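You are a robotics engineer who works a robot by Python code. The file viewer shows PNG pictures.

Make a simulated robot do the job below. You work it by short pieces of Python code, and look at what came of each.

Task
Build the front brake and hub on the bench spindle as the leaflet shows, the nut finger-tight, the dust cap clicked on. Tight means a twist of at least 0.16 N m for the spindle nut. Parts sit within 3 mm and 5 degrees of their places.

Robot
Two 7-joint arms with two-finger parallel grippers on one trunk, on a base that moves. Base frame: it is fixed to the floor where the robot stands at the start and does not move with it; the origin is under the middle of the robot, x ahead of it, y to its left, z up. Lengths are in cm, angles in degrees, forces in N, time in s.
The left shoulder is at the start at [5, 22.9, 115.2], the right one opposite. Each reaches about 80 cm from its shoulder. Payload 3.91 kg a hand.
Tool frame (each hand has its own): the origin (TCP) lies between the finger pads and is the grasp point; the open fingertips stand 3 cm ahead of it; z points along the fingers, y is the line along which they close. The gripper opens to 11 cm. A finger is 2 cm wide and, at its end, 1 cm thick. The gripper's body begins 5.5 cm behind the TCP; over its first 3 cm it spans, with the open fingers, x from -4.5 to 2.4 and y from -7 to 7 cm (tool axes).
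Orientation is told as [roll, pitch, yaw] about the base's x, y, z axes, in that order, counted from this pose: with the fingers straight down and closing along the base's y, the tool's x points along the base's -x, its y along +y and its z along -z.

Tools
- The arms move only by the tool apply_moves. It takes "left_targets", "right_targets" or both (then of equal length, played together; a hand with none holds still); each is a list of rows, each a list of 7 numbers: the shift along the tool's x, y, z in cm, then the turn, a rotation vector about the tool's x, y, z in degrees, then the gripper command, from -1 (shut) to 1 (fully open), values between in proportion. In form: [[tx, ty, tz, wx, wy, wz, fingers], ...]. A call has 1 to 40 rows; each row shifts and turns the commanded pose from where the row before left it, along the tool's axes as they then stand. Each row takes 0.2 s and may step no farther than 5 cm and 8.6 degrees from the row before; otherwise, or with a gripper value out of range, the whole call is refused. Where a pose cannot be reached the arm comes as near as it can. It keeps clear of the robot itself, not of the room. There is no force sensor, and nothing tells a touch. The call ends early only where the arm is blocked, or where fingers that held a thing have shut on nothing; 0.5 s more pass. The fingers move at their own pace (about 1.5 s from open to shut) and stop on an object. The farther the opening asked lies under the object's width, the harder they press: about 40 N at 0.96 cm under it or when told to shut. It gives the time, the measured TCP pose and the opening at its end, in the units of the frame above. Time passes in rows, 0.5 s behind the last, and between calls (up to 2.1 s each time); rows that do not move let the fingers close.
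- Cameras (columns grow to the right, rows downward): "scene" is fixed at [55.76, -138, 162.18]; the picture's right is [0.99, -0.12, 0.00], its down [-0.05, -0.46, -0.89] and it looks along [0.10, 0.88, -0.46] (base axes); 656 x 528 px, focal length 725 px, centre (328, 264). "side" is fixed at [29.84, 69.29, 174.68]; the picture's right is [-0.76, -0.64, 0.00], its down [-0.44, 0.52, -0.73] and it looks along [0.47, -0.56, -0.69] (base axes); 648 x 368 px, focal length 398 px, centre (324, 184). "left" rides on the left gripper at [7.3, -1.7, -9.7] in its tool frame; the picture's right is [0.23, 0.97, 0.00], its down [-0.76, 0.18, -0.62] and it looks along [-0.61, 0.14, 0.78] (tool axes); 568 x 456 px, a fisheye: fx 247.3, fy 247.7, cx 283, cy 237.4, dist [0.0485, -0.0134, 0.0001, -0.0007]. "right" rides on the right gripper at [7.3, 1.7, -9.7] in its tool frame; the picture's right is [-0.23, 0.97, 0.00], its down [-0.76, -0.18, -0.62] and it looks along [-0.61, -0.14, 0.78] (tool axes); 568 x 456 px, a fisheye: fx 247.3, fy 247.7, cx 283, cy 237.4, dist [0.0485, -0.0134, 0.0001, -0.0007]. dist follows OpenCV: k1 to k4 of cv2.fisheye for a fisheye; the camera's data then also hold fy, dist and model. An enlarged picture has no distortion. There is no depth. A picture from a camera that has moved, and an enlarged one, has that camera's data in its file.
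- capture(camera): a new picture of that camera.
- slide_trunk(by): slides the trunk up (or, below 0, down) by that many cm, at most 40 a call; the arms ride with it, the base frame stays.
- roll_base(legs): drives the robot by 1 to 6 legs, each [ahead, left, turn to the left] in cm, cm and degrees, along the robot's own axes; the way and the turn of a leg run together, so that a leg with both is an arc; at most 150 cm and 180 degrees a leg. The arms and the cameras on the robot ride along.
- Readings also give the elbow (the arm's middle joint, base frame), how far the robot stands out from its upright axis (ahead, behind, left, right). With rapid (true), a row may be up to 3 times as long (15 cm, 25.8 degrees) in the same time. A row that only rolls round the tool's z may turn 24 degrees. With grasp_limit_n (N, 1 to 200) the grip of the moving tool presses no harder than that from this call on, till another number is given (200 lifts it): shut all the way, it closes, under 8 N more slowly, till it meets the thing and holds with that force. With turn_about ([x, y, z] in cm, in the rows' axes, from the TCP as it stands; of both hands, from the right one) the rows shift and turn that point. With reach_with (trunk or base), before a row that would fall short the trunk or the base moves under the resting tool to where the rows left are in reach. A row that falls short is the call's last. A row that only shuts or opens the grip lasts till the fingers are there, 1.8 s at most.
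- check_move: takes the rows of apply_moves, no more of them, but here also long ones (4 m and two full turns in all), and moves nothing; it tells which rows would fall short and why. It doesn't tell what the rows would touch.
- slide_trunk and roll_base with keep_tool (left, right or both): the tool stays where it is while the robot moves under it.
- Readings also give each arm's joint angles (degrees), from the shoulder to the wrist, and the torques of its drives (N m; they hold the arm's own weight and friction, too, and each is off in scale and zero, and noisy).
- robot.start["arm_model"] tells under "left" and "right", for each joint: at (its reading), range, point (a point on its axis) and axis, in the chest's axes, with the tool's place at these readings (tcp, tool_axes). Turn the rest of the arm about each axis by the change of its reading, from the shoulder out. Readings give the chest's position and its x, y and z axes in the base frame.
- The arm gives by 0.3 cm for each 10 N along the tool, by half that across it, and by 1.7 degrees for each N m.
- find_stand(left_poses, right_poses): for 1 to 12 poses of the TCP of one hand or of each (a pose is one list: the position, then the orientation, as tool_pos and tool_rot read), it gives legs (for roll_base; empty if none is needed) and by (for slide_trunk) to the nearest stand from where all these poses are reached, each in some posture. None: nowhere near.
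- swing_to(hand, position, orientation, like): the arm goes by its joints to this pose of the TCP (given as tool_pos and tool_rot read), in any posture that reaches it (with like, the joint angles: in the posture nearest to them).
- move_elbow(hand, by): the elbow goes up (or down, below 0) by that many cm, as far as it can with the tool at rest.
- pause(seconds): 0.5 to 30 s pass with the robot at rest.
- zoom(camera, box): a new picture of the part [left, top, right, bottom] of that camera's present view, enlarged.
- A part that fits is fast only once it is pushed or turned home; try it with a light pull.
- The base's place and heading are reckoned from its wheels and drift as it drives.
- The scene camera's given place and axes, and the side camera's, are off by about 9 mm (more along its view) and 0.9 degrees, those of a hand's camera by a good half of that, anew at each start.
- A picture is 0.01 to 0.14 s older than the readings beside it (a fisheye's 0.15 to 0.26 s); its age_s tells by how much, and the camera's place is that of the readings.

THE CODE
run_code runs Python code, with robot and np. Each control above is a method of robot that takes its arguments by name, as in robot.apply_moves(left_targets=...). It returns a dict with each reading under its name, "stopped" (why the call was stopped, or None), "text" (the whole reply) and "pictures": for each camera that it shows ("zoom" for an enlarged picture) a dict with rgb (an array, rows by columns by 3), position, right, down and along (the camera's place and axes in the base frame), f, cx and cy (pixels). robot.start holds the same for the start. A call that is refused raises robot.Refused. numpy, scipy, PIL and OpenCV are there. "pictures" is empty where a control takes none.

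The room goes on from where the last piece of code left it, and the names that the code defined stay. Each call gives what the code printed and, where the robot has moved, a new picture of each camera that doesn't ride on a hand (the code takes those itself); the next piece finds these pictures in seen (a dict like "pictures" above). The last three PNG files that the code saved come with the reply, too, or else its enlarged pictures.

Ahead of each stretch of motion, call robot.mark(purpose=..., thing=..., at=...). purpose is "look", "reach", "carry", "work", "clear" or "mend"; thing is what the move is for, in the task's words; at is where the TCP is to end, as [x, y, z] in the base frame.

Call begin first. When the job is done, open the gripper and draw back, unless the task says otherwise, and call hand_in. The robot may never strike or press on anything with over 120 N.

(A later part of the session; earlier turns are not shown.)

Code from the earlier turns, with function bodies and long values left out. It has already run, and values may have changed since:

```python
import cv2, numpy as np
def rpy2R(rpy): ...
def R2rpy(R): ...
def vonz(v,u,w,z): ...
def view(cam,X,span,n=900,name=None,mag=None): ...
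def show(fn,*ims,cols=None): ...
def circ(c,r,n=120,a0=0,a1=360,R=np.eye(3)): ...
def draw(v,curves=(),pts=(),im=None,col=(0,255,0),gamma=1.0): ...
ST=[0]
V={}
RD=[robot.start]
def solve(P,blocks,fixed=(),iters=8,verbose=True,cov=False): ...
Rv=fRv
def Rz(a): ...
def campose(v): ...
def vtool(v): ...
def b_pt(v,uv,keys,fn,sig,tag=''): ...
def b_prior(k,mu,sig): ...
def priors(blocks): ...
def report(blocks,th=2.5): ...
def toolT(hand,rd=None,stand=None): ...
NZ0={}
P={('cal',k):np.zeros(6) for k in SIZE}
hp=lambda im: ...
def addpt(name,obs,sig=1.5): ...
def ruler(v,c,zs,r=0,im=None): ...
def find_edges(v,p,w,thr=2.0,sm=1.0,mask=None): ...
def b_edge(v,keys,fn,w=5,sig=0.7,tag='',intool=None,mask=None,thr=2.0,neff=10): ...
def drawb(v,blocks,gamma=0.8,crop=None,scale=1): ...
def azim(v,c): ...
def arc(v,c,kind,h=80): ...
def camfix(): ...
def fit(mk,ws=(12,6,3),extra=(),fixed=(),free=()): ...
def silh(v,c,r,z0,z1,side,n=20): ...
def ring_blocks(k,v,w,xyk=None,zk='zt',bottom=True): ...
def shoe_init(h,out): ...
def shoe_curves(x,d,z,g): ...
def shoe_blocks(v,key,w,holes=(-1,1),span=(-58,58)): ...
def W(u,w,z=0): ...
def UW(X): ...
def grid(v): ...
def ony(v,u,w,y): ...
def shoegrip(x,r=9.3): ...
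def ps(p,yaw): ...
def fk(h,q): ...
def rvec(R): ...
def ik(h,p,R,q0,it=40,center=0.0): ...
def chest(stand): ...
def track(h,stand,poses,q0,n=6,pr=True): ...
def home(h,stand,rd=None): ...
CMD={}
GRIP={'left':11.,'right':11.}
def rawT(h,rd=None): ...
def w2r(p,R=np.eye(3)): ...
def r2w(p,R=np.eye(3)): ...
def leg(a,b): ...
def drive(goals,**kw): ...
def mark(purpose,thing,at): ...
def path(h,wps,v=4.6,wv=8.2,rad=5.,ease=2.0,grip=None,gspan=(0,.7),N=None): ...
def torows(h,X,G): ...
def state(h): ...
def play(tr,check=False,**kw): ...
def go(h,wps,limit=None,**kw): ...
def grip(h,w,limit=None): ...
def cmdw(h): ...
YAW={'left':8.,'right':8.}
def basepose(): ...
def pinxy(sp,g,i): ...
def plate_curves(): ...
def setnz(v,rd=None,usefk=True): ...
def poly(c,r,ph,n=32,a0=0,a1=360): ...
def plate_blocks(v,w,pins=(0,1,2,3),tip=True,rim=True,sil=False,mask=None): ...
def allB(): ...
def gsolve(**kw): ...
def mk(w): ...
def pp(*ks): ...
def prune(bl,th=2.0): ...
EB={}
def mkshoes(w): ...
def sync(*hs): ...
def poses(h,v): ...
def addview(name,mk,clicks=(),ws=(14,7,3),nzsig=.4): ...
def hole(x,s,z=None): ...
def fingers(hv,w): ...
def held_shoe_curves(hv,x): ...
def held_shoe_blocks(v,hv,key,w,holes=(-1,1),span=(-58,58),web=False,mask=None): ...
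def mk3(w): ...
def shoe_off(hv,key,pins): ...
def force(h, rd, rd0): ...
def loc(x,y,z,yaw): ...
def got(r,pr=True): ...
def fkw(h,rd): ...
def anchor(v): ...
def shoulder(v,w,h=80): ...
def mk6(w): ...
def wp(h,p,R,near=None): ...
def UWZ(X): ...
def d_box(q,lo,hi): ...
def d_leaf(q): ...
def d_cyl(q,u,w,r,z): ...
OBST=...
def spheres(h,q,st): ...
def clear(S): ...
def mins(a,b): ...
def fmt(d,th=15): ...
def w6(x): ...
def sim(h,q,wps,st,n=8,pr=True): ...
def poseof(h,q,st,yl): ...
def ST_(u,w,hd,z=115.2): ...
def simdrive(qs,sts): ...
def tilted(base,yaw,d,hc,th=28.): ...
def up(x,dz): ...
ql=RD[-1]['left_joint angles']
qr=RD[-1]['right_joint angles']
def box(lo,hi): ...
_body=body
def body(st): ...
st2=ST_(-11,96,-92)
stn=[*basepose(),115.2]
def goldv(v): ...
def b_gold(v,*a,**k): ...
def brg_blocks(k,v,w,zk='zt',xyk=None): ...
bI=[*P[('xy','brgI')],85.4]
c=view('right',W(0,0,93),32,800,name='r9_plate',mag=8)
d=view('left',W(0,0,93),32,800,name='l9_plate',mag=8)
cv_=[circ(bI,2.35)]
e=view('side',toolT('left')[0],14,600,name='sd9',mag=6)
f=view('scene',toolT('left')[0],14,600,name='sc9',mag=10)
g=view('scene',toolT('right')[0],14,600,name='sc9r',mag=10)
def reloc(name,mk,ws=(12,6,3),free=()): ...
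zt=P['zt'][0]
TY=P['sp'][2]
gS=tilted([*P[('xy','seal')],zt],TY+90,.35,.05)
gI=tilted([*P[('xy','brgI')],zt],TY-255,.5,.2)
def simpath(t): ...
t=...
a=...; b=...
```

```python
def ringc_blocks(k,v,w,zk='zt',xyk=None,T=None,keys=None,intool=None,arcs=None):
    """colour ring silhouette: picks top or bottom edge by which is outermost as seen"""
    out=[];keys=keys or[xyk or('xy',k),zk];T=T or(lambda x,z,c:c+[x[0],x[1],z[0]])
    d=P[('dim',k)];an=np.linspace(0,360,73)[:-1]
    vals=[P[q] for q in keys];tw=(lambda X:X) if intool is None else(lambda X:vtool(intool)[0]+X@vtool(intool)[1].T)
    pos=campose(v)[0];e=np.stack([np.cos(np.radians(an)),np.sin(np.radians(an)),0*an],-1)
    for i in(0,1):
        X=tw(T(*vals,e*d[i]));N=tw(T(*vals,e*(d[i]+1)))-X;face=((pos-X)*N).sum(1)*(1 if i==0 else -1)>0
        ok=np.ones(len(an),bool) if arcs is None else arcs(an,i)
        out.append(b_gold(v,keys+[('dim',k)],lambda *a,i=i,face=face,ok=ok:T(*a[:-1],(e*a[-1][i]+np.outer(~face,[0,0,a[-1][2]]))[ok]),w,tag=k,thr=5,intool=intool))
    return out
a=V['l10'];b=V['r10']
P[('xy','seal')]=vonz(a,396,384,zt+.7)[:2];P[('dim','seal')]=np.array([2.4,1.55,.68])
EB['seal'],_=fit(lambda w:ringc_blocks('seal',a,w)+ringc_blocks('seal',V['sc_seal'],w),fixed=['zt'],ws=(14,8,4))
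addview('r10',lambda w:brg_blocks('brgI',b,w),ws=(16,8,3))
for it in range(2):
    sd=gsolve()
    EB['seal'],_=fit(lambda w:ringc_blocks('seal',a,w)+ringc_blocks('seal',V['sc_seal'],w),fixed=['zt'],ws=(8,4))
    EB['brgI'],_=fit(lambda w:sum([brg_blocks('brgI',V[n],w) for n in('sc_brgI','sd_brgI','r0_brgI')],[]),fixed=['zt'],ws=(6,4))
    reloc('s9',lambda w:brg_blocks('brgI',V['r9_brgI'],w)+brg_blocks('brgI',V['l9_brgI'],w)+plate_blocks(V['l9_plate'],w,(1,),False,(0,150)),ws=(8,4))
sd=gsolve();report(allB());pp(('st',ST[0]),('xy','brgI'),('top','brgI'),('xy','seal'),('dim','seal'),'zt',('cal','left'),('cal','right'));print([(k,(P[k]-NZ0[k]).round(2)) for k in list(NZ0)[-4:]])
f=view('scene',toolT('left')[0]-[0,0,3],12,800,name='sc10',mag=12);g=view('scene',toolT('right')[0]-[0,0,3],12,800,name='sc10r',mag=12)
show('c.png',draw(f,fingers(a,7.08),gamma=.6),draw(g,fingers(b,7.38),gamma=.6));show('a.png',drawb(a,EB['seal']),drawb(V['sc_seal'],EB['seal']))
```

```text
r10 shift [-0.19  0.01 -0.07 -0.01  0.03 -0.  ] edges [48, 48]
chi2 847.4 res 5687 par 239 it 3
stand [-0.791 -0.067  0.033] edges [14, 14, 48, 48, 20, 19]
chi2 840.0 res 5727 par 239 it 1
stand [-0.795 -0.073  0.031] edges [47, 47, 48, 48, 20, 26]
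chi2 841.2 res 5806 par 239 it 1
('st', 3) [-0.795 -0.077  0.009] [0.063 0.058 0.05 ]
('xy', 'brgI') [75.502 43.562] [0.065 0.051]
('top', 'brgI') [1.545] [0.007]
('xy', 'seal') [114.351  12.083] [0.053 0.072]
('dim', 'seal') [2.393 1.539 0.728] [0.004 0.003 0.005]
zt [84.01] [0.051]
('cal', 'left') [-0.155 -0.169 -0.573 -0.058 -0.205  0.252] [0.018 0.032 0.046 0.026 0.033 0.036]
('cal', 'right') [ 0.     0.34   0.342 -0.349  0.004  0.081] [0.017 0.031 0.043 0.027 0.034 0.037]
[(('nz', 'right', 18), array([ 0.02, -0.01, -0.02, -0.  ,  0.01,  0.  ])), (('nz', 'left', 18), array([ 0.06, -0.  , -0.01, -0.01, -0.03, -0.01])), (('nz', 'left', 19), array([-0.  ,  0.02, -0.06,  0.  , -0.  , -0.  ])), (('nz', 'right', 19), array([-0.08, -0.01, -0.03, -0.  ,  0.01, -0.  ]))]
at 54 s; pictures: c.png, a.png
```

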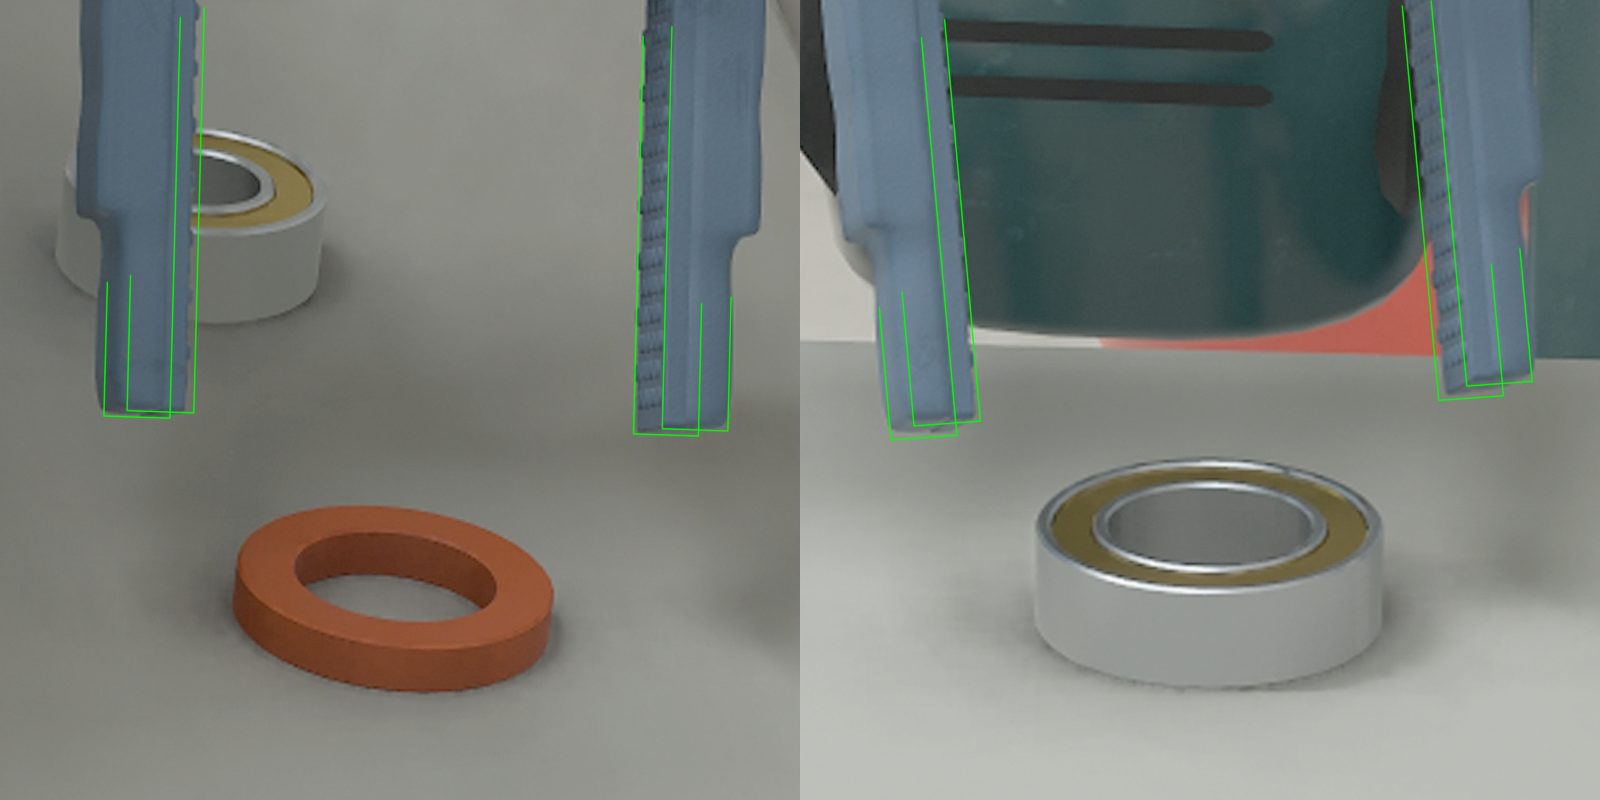

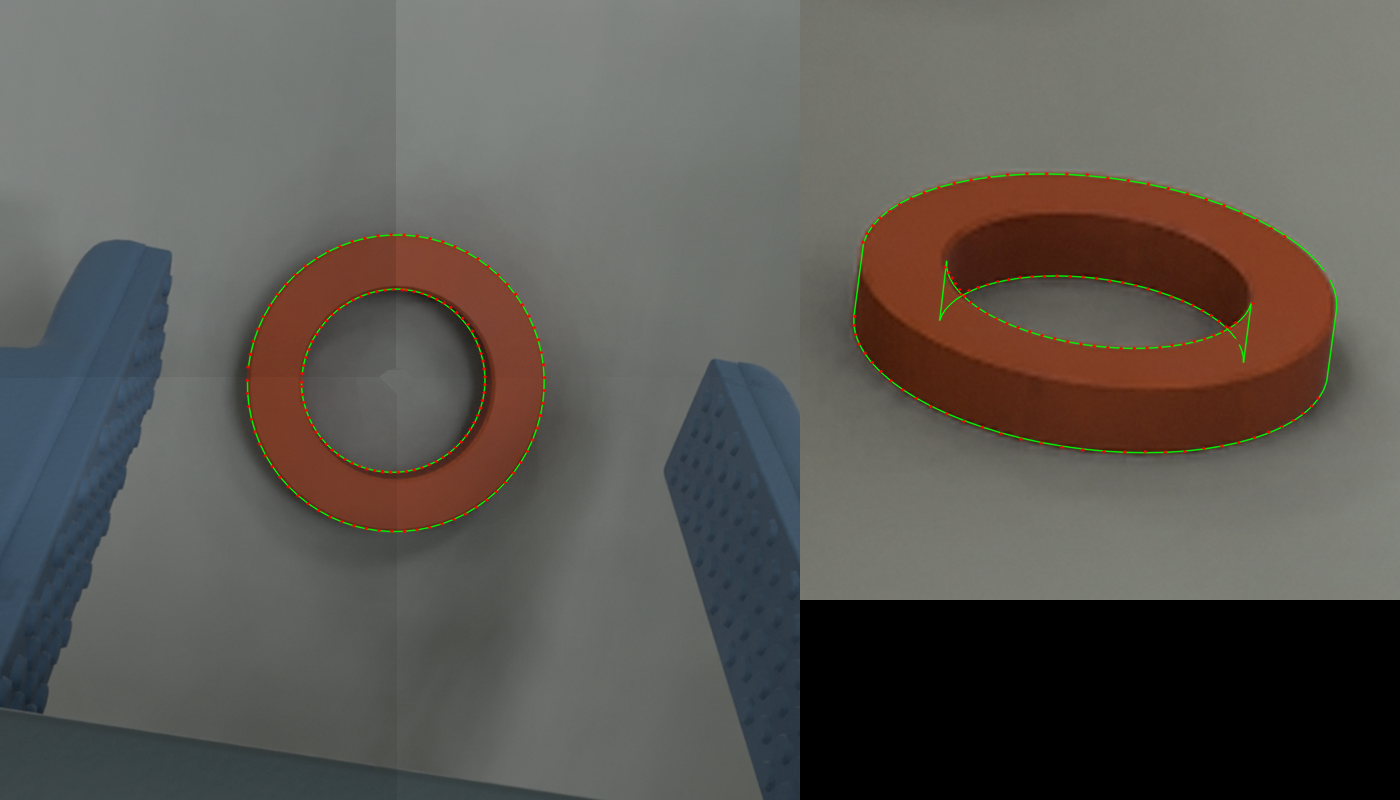

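```python
zt=P['zt'][0];anchor(a);anchor(b)
gS=tilted([*P[('xy','seal')],zt],TY+90,.38,.07);gI=tilted([*P[('xy','brgI')],zt],TY-255,.5,.2)
rd0=RD[-1]
t={'left':path('left',[gS],v=1.6,grip=6),'right':path('right',[gI],v=1.6,grip=6.4)};play(t)
print(force('left',RD[-1],rd0),force('right',RD[-1],rd0))
def in_tool(h,k,kind,name,init):
    """pose of a ring's base centre in the tool frame, assumed level"""
    p,R=toolT(h);v=view(h,p+R@init,10,700,name=name);setnz(v);p,R=vtool(v);key=('held',name);P[key]=np.r_[init,0,0]
    Rl=R.T@Rz(R2rpy(R)[2]);T=lambda x,c:x[:3]+c@(Rl@Rv([x[3],x[4],0])).T
    return v,key,T
v,key,T=in_tool('left','seal','c','l11',rpy2R([0,28,gS[3]]).T@(np.r_[P[('xy','seal')],zt]-gS[:3]));x0=P[key].copy()
bl,_=fit(lambda w:ringc_blocks('seal',v,w,T=T,keys=[key],intool=v),ws=(12,6,3),fixed=[('dim','seal')],extra=[b_prior(key,x0,[1,1,1,.1,.1])])
d=vtool(v)[1]@(P[key]-x0)[:3];print('seal off plan',d)
if abs(d).max()<.2:
    r=got(robot.apply_moves(left_targets=[[0,0,0,0,0,0,-1]],right_targets=[[0,0,0,0,0,0,-1]],grasp_limit_n=25));GRIP.update(left=0,right=0);state('left');state('right')
show('a.png',view('left',[*P[('xy','seal')],zt+.7],10,700),view('right',[*P[('xy','brgI')],zt+.7],10,700))
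```

```text
left at [114.49  13.07  87.17] [-0.1 27.9 81.1] off cmd [ 0.    0.09 -0.03] [ 0.09 -0.1  -0.03] w 6.06 q [85.7, 47.1, -110.3, 43.7, -72.4, 44.1, -4.7] tq [15.97, 0.15, 3.99, -0.68, 0.04, -0.33, -0.01] chest z 115.29
right at [75.46 44.54 87.32] [ 0.1 27.9 96.2] off cmd [ 0.06 -0.04 -0.01] [ 0.09  0.1  -0.02] w 6.46 q [90.5, 8.0, -111.4, 108.3, -126.2, 69.6, 95.1] tq [11.44, -0.88, 5.75, 0.71, -0.47, 0.13, -0.02] chest z 115.29
[-0.6 -0.1  0.8] [-0.4 -0.6 -0. ]
seal off plan [-0.093 -0.191 -0.044]
left at [114.58  13.01  87.17] [-0.1 27.8 81.2] off cmd [ 0.09  0.03 -0.03] [ 0.18 -0.12  0.07] w 4.65 q [85.6, 47.1, -110.2, 43.7, -72.4, 44.0, -4.7] tq [15.94, -0.23, 4.14, -1.11, 0.1, -0.29, -0.05] chest z 115.29
right at [75.55 44.58 87.38] [-0.2 27.9 96.1] off cmd [0.15 0.   0.05] [ 0.12 -0.16  0.02] w 5.15 q [90.5, 8.2, -111.4, 108.6, -126.5, 69.5, 95.3] tq [11.14, -0.15, 6.01, 1.05, -0.45, 0.06, 0.03] chest z 115.29
at 57 s; pictures: scene, side, a.png
```

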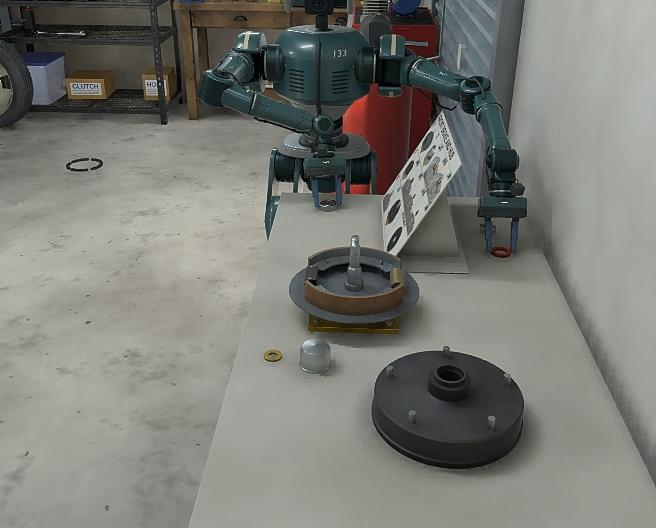

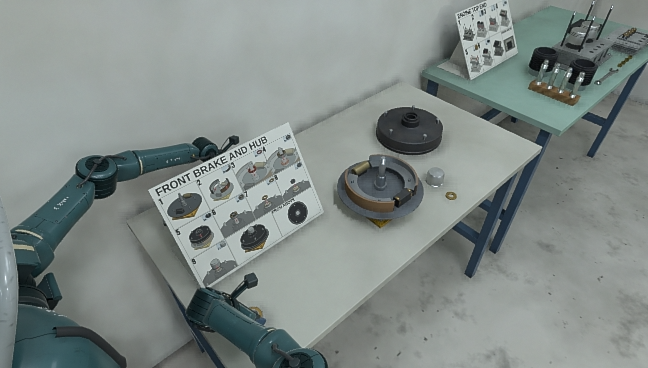

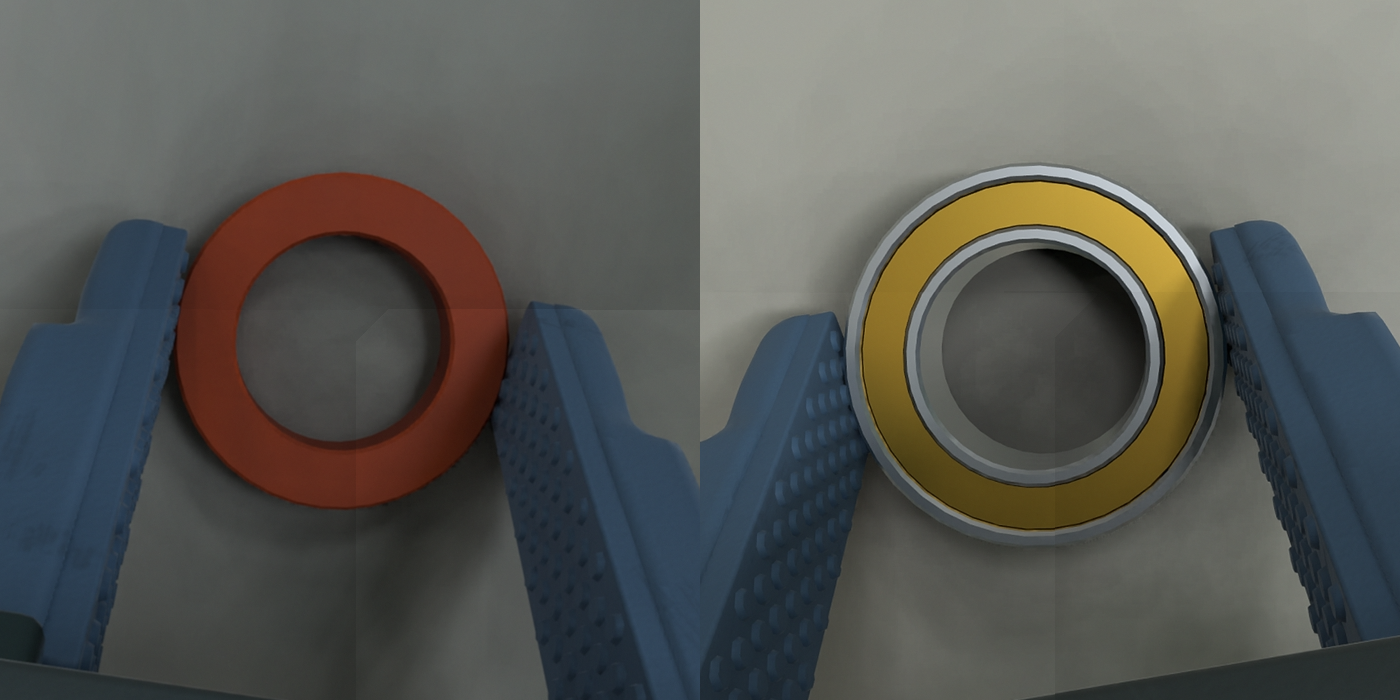

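```python
cl_=[*loc(45,15,116,150),0,28];cr_=[*loc(44,-19,109,-155),0,28]
t={'left':path('left',[[*W(35.5,33,120),TY+90,0,28],cl_],rad=5),'right':path('right',[up(gI,8),cr_])}
simpath(t)
mark('carry','seal',cl_)
if play(t,check=True):
    play(t)
    ims=[]
    for h in('left','right'):
        p,R=toolT(h);ims.append(view(h,p+R@[-.3,0,2.7],10,700))
    show('a.png',*ims)
st3=ST_(-42,-6,8);stn=[*basepose(),115.2];mid=ST_(-56,58,-12)
simdrive({h:RD[-1][h+'_joint angles'] for h in CMD},[stn,mid,st3])
```

```text
left 20 rows q [ 130.   49. -104.  113.  -75.   72.   34.] err 0.00 marg 31 {'wall': 4.5, 'leaf': 4.1, 'table': 2.0}
right 12 rows q [115.  60. -98. 123. -89.  73.  40.] err 0.00 marg 18 {'leaf': 10.1, 'table': 2.2, 'tleg': 7.0}
arms apart 19.0
20 rows: every row is in reach
left at [ 84.95  38.71 115.95] [ 0.3 28.1 49.3] off cmd [ 0.38  0.04 -0.05] [ 0.1   0.27 -0.15] w 4.65 q [131.6, 49.7, -105.8, 113.7, -74.3, 71.0, 33.4] tq [11.29, -3.38, 5.79, -2.0, -0.2, -0.36, 0.03] chest z 115.09
right at [ 51.38  45.72 108.86] [ -0.3  28.  104.1] off cmd [ 0.03 -0.24 -0.14] [ 0.07 -0.26 -0.07] w 5.15 q [114.8, 59.4, -97.1, 122.7, -89.2, 73.2, 40.3] tq [10.3, -2.47, 6.26, -1.3, -0.42, -0.32, -0.02] chest z 115.09
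   leg [  3. -63.  80.] {'wall': 11.1, 'door': 14.8, 'leaf': 15.2, 'table': 20.0, 'tleg': 1.5}
   leg [ 16. -64.  20.] {'leaf': 17.9, 'table': 10.6, 'spindle': 6.6, 'plate': -1.1, 'tleg': 6.6}
at 61 s; pictures: scene, side, a.png
```

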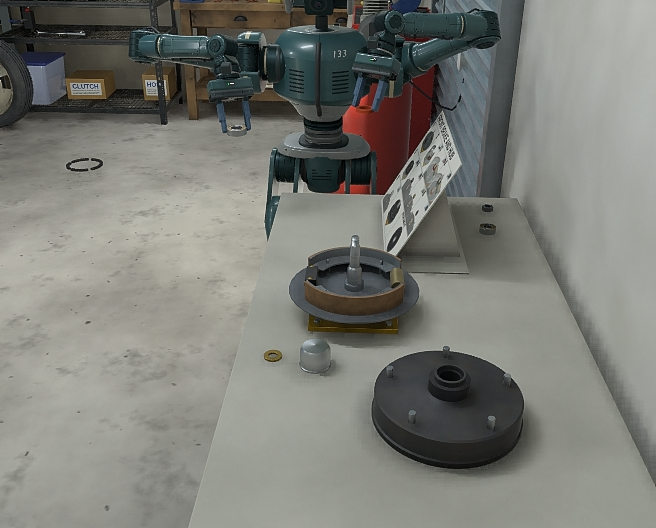

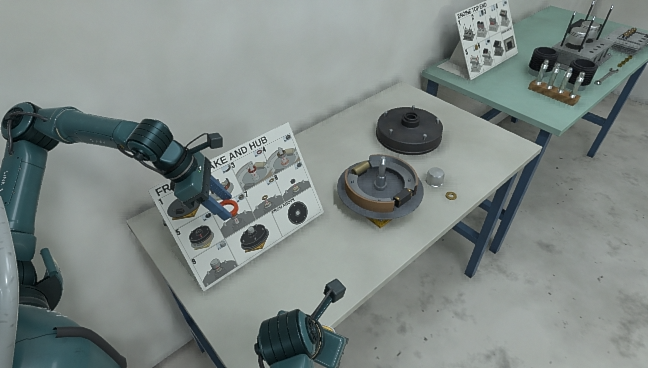

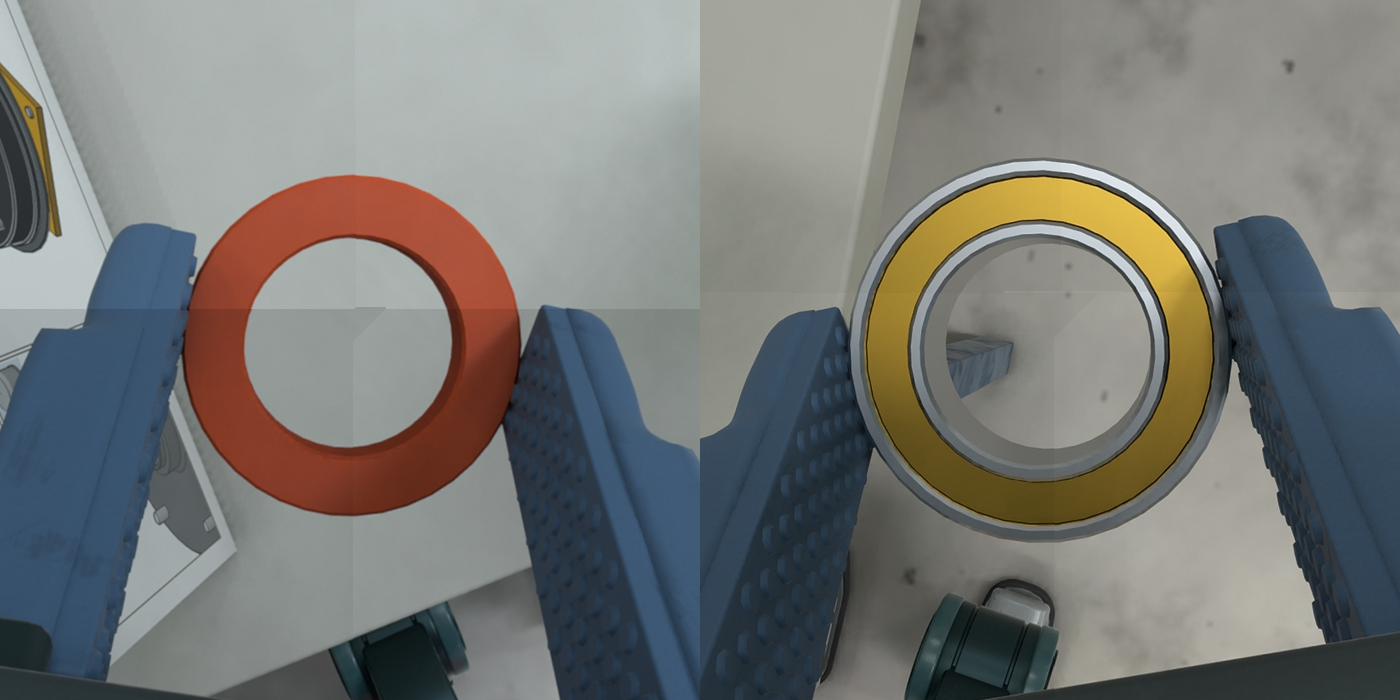

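```python
def d_cyl(q,u,w,r,z): return np.hypot(np.maximum(np.hypot(q[:,0]-u,q[:,1]-w)-r,0),np.maximum(np.maximum(q[:,2]-z,84-q[:,2]),0))
mid=ST_(-58,61,-10)
simdrive({h:RD[-1][h+'_joint angles'] for h in CMD},[stn,mid,st3])
mark('carry','seal',poseof('left',RD[-1]['left_joint angles'],st3,150))
r=drive([mid[:3],st3[:3]]);print(RD[-1]['time'],basepose(),UW(basepose()),RD[-1]['left_grip_width'],RD[-1]['right_grip_width'])
a=view('left',W(0,0,93),30,900,name='l12');b=view('right',W(0,0,93),30,900,name='r12');setnz(a);setnz(b)
show('a.png',draw(a,plate_curves()),draw(b,plate_curves()))
```

```text
leg [ -2. -63.  82.] {'wall': 11.1, 'door': 14.0, 'leaf': 15.0, 'tleg': 2.9}
   leg [ 17. -67.  18.] {'leaf': 17.9, 'table': 10.6, 'spindle': 6.3, 'plate': 11.2, 'tleg': 8.1}
legs [[ -2.3 -63.   81.9]
 [ 17.2 -67.   18. ]]
73.0 [26.595 -9.814 -5.166] [-48.079  -6.433] 4.65 5.15
at 73 s; pictures: scene, side, a.png
```

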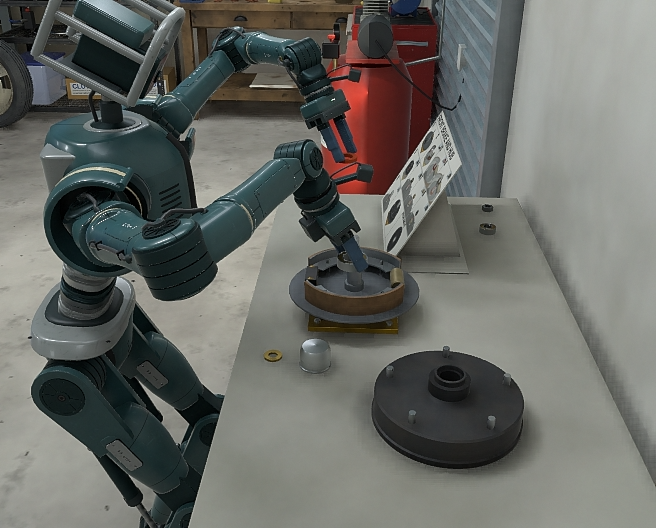

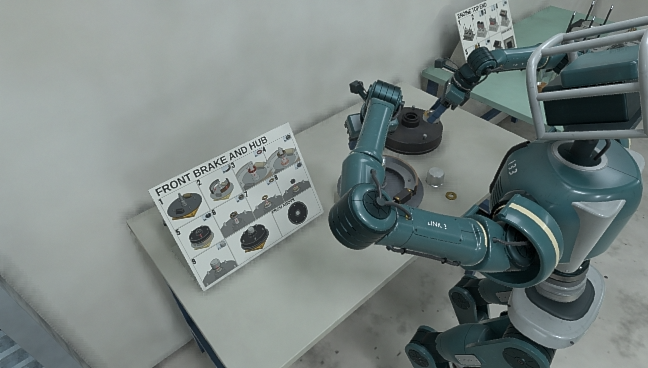

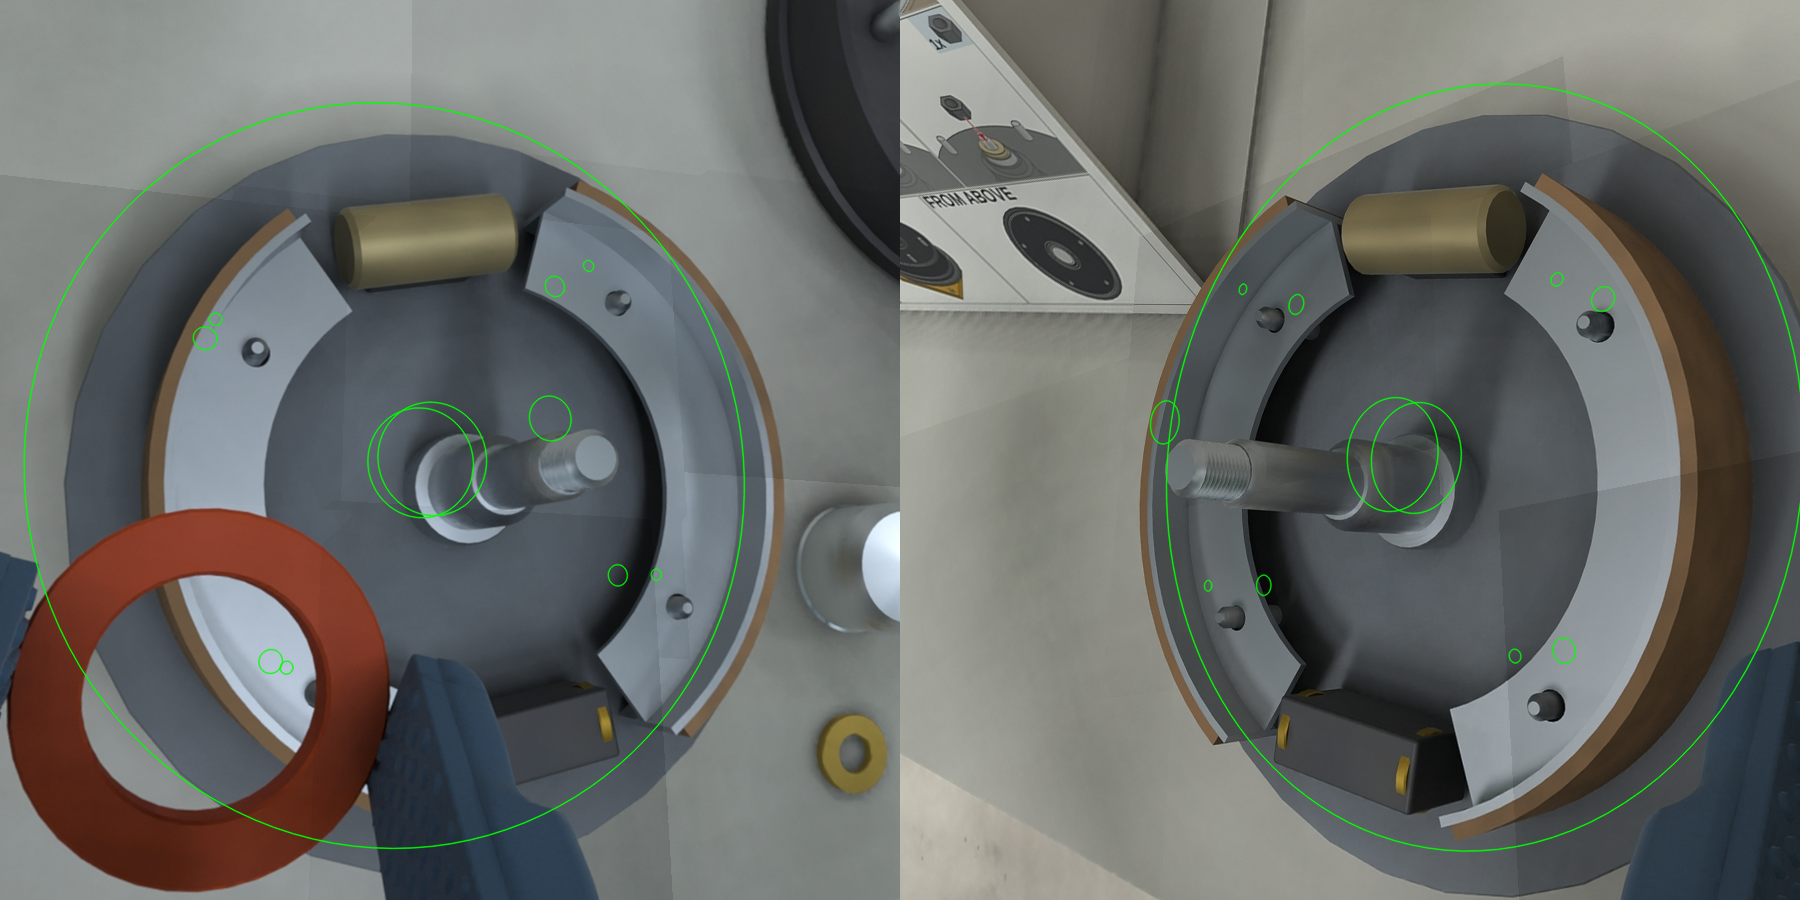

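```python
def pin3(i): return pinxy(P['sp'],P['ping'],i)+[0,0,P['zpin'][0]]
def tip3(): return np.array([*P['sp'][:2],P['ztip'][0]])
def clickstand(cl):
    k=('st',ST[0]);solve(P,[b_pt(v,uv,[],lambda X=X:X,1.5) for v,X,uv in cl],fixed=[q for q in P if q!=k],verbose=False);print(P[k])
a=V['l12'];b=V['r12']
clickstand([(a,pin3(1),(257,348)),(a,pin3(3),(624,299)),(a,pin3(2),(687,607)),(a,tip3(),(595,457)),(b,tip3(),(281,468)),(b,pin3(3),(684,324)),(b,pin3(2),(636,708))])
reloc('s12',lambda w:plate_blocks(a,w,(1,2,3),True,(-20,110))+plate_blocks(b,w,(2,3),True,(-170,10)),ws=(6,3))
sd=gsolve();report(allB());pp(('st',ST[0]),'sp');print(basepose(),UW(basepose()))
SP=P['sp'][:2].copy();TY=P['sp'][2]
stn=[*basepose(),115.2];hub=P[('pt','hub')]
YAW['left']=stn[2]+150;YAW['right']=stn[2]-155;sync()
sim('right',RD[-1]['right_joint angles'],[cmdw('right'),[*SP,96,TY-150,0,28],[*SP,108,TY-150,0,28],[*hub[:2],104,TY-100],[*hub[:2],93,TY-100],[*hub[:2],112,TY-100],[*SP,112,TY-90],[*SP,98.5,TY-90]],stn)
# held rings
HELD={}
def heldring(h,k,name,init,others=(),th=28,ws=(12,6,3)):
    p,R=toolT(h);v=view(h,p+R@init[:3],10,700,name=name);setnz(v);key=('held',name);P[key]=np.r_[init,0,0][:5].astype(float);x0=P[key].copy()
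    Rl=rpy2R([0,th,0]).T;T=lambda x,c:x[:3]+c@(Rl@Rv([x[3],x[4],0])).T
    vs=[v]+[view(c,p+R@init[:3],10,600,name=name+c,mag=10) for c in others]
    for u in vs[1:]: u['fing']=True
    def mk(w):
        if k.startswith('brg'): return [b_gold(u,[key,('top',k),('gold',k)],lambda x,d,g,i=i:T(x,circ([0,0,d[0]],g[i],48)),w,tag=k,thr=5,intool=v) for i in(0,1) for u in vs]
        return sum([ringc_blocks(k,u,w,T=T,keys=[key],intool=v) for u in vs],[])
    pr=[b_prior(key,x0,[.5,.5,.5,3,3])]
    bl,sd_=fit(mk,ws=ws,fixed=[q for q in P if q!=key],extra=pr)
    print(name,'held',P[key],'sd',sd_[key],[int(b[3]['ok'].sum()) for b in bl]);HELD[h]=(key,Rl,v)
    return vs,bl,mk,pr
vs,bl,_,_=heldring('left','seal','l12s',[-.5,0,3.3],['scene']);vs2,bl2,_,_=heldring('right','brgI','r12b',[-.6,0,3.4],['scene'])
show('a.png',*[drawb(v,bl+bl2,scale=450/len(v['rgb'])) for v in vs+vs2])
```

```text
[0.562 0.739 1.078]
stand [0.567 0.764 1.214] edges [20, 20, 18, 30, 30, 9, 5, 1, 6]
chi2 869.0 res 5960 par 254 it 3
('st', 4) [0.57  0.754 1.202] [0.057 0.062 0.064]
sp [ 75.111 -10.834  -8.838] [0.039 0.046 0.047]
[27.965 -9.975 -3.974] [-46.701  -6.381]
   right q [  99.   18. -104.  105. -111.   65.   70.] err 0.0 marg 21 elbow [ -9. -34. 119.] {'table': 9.6, 'spindle': -0.5, 'plate': -1.5}
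   right q [110.  19. -95. 102. -96.  73.  62.] err 0.0 marg 39 elbow [-11. -34. 125.] {'table': 11.1, 'spindle': 1.5, 'plate': -0.2}
   right q [102.  35. -99.  52. -81.  95. -59.] err 0.0 marg 20 elbow [-13. -43. 120.] {'spindle': 4.0, 'plate': 8.7}
   right q [  91.   36. -100.   54.  -83.   83.  -58.] err 0.0 marg 22 elbow [-12. -43. 115.] {'table': 6.5}
   right q [109.  30. -98.  43. -81. 103. -63.] err 0.0 marg 12 elbow [-12. -41. 124.] {'table': 8.9}
   right q [111.   6. -91.  72. -70.  98. -18.] err 0.0 marg 12 elbow [-11. -28. 126.] {'spindle': 8.8, 'plate': 14.2}
   right q [ 99.   8. -99.  80. -79.  85. -14.] err 0.0 marg 19 elbow [ -9. -29. 120.] {'table': 12.0, 'spindle': 1.5, 'plate': 0.7}
l12s held [-0.487 -0.006  3.291 -0.546  1.203] sd [0.004 0.004 0.004 0.143 0.225] [67, 72, 33, 20]
r12b held [-0.558 -0.024  3.438 -0.917  2.901] sd [0.012 0.006 0.006 0.249 0.352] [48, 9, 48, 13]
at 73 s; pictures: a.png
```

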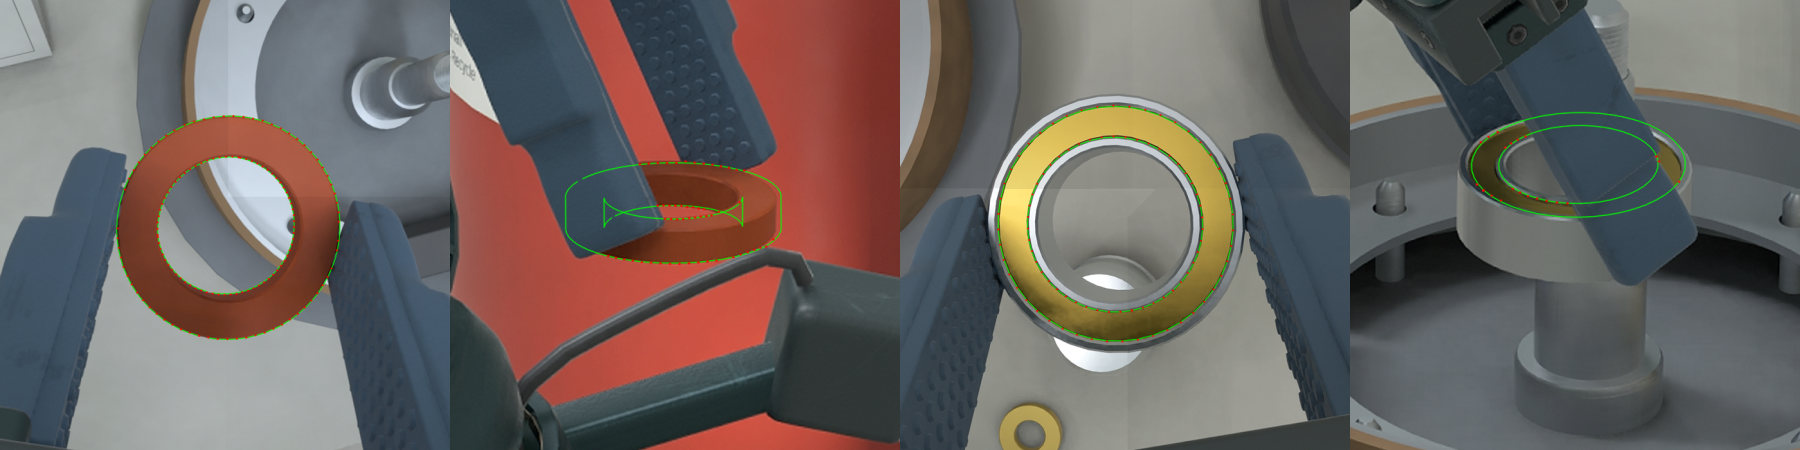

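```python
def place(h,base,yaw,th=28,tilt=0.):
    key,Rl,_=HELD[h];x=P[key];R=Rz(yaw)@(Rl@Rv([x[3]*tilt,x[4]*tilt,0])).T
    return wp(h,np.array(base,float)-R@x[:3],R,yaw)
anchor(V['l12']);yl=stn[2]+150
mark('carry','seal',place('left',[*SP,90.75],yl))
t={'left':path('left',[place('left',[*SP,106],yl),place('left',[*SP,95.2],yl)],v=3.2,rad=3.5)};simpath(t)
if play(t,check=True): play(t)
vs,bl,mk_,pr=heldring('left','seal','l13s',P[HELD['left'][0]],['scene','side'])
a=view('left',W(0,0,93),30,1100,name='l13');poses('left',a)
show('a.png',draw(a,plate_curves()));show('b.png',*[drawb(v,bl,scale=550/len(v['rgb'])) for v in vs])
```

```text
left 12 rows q [ 115.   25. -118.  113. -102.   51.   64.] err 0.00 marg 29 {'table': 12.0, 'spindle': 1.5, 'plate': 0.7}
arms apart 10.3
12 rows: every row is in reach
left at [ 74.21 -10.09  98.28] [  0.3  28.1 146. ] off cmd [ 0.02  0.12 -0.05] [-0.28  0.07 -0.17] w 4.65 q [113.9, 25.7, -116.8, 113.5, -102.6, 51.7, 63.8] tq [14.29, -0.28, 5.74, -0.87, -0.22, -0.06, -0.04] chest z 115.3
l13s held [-0.459 -0.033  3.253 -2.975  1.551] sd [0.005 0.004 0.007 0.293 0.411] [68, 42, 6, 7, 0, 0]
read [ 0.03  0.12 -0.05] [-0.27  0.07 -0.17] | cam [-0.1   0.01  0.08] [-0.29  0.01 -0.09] | fk [0.09 0.04 0.07] [-0.28 -0.05 -0.12] |
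at 76 s; pictures: scene, side, a.png, b.png
```

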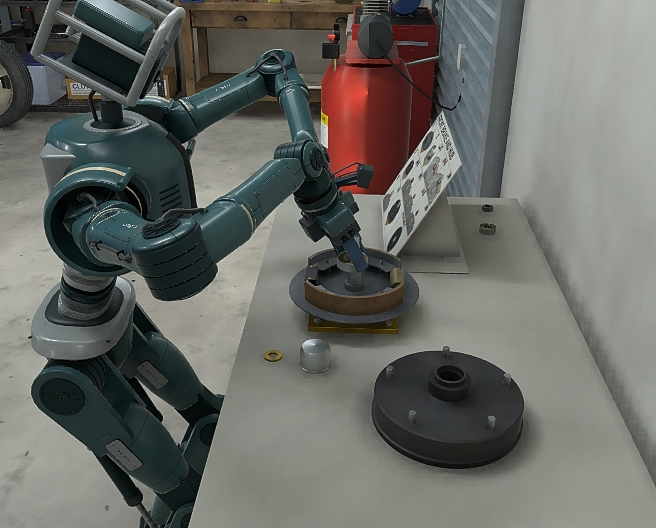

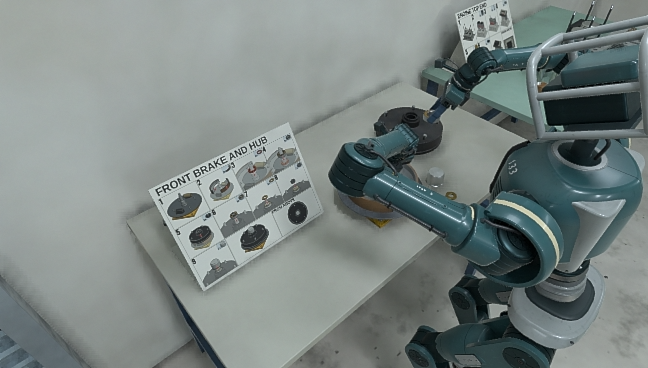

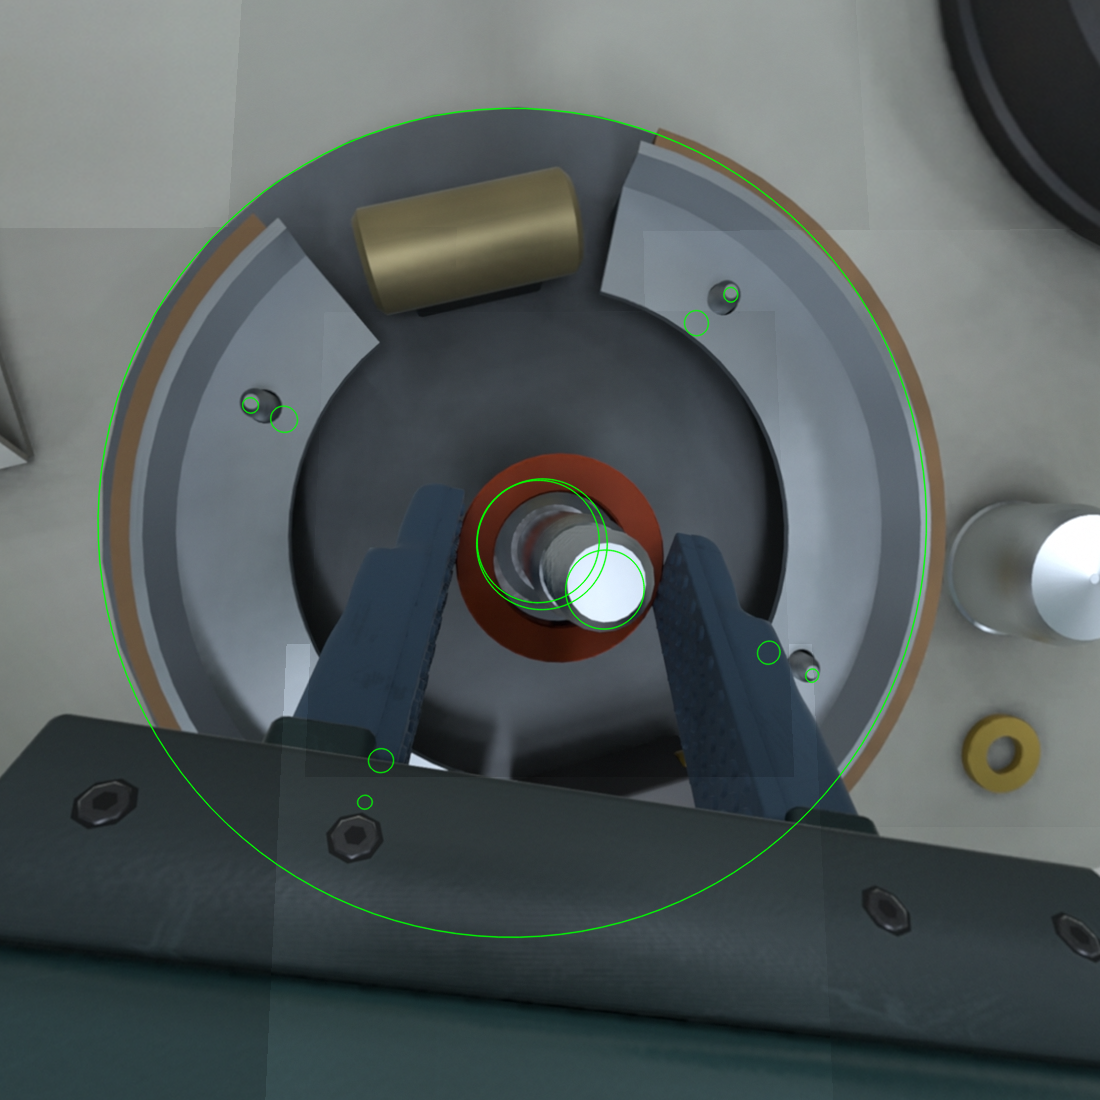

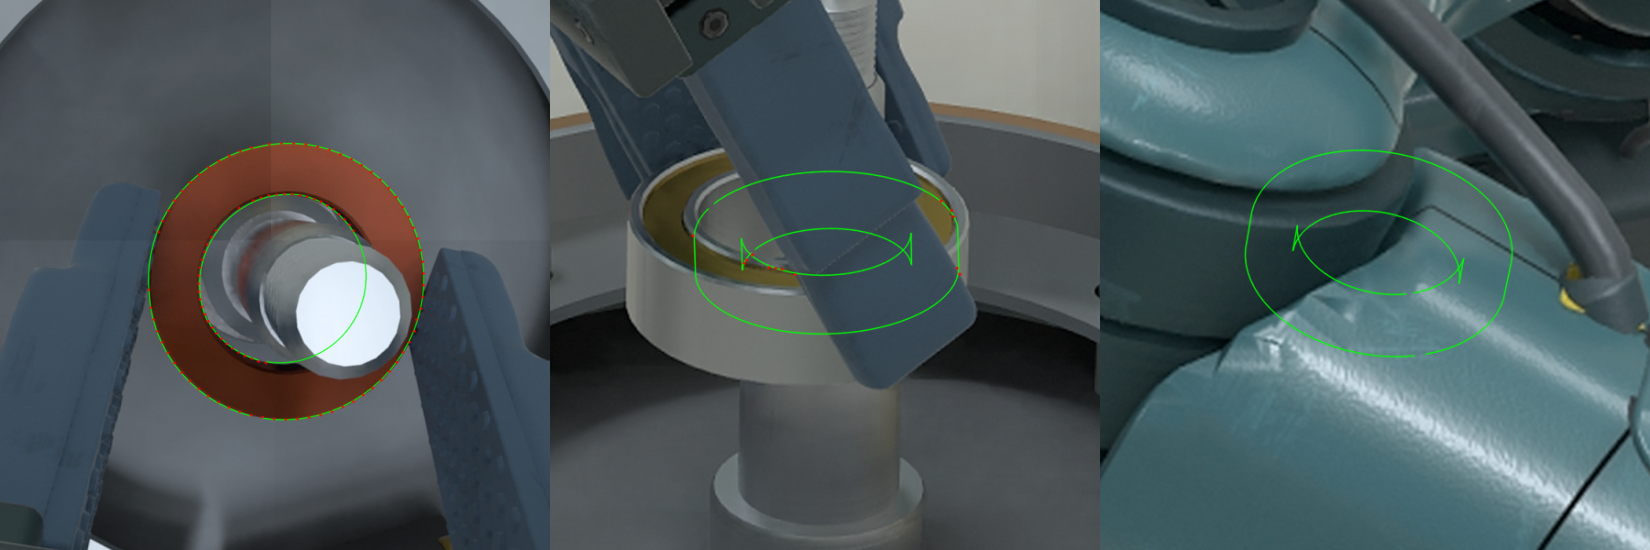

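```python
vs,bl,mk_,pr=heldring('left','seal','l13s',P[('held','l12s')][:3])
a=V['l13'];addview('l13',lambda w:plate_blocks(a,w,(1,2,3),True,(-15,80)),ws=(9,5,3))
sd=gsolve();SP=P['sp'][:2].copy();zp=P['zp'][0]
def heldworld(h,v):
    key,Rl,_=HELD[h];x=P[key];p,R=vtool(v);b=p+R@x[:3];print('ring base - spindle',(b-[*P['sp'][:2],0]).round(2),'tilt',((R@Rl@Rv([x[3],x[4],0]))[:2,2]*57.3).round(1));return b
heldworld('left',a);anchor(a);zsh=zp+1.4;print(zsh);rd0=RD[-1]
r=go('left',[place('left',[*SP,94.5],yl),place('left',[*SP,zsh-.25],yl)],v=.9,rad=.3,ease=1)
print(force('left',RD[-1],rd0))
vs,bl,mk_,pr=heldring('left','seal','l14s',P[('held','l13s')][:3]);heldworld('left',vs[0])
b=view('right',W(0,0,95),15,900,name='r14');setnz(b)
show('a.png',drawb(vs[0],bl),draw(b,[circ([*SP,zsh+h],2.4) for h in(0,.7)]))
```

```text
l13s held [-0.489 -0.018  3.286 -0.612 -0.66 ] sd [0.014 0.008 0.02  0.706 0.61 ] [68, 50]
l13 shift [-0.08  0.06  0.01 -0.04  0.03  0.01] edges [20, 20, 20, 30, 26]
chi2 879.5 res 6082 par 260 it 2
ring base - spindle [-0.05  0.1  95.26] tilt [ 0.2 -0.6]
90.822907676439
9 rows: every row is in reach
left at [ 74.21 -10.32  94.  ] [ -0.3  28.2 145.8] off cmd [ 0.04 -0.1   0.3 ] [ 0.11 -0.31 -0.08] w 4.68 q [109.2, 23.6, -120.0, 112.5, -110.5, 49.5, 68.8] tq [10.77, -1.45, 3.89, 0.51, -0.05, -0.15, 0.03] chest z 115.26
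[-0.3  2.4  8.1]
l14s held [-0.452 -0.019  3.249 -4.077  4.227] sd [0.014 0.007 0.022 0.645 0.738] [47, 14]
ring base - spindle [ 0.08 -0.09 90.97] tilt [-6.1 -1.2]
at 78 s; pictures: scene, side, a.png
```

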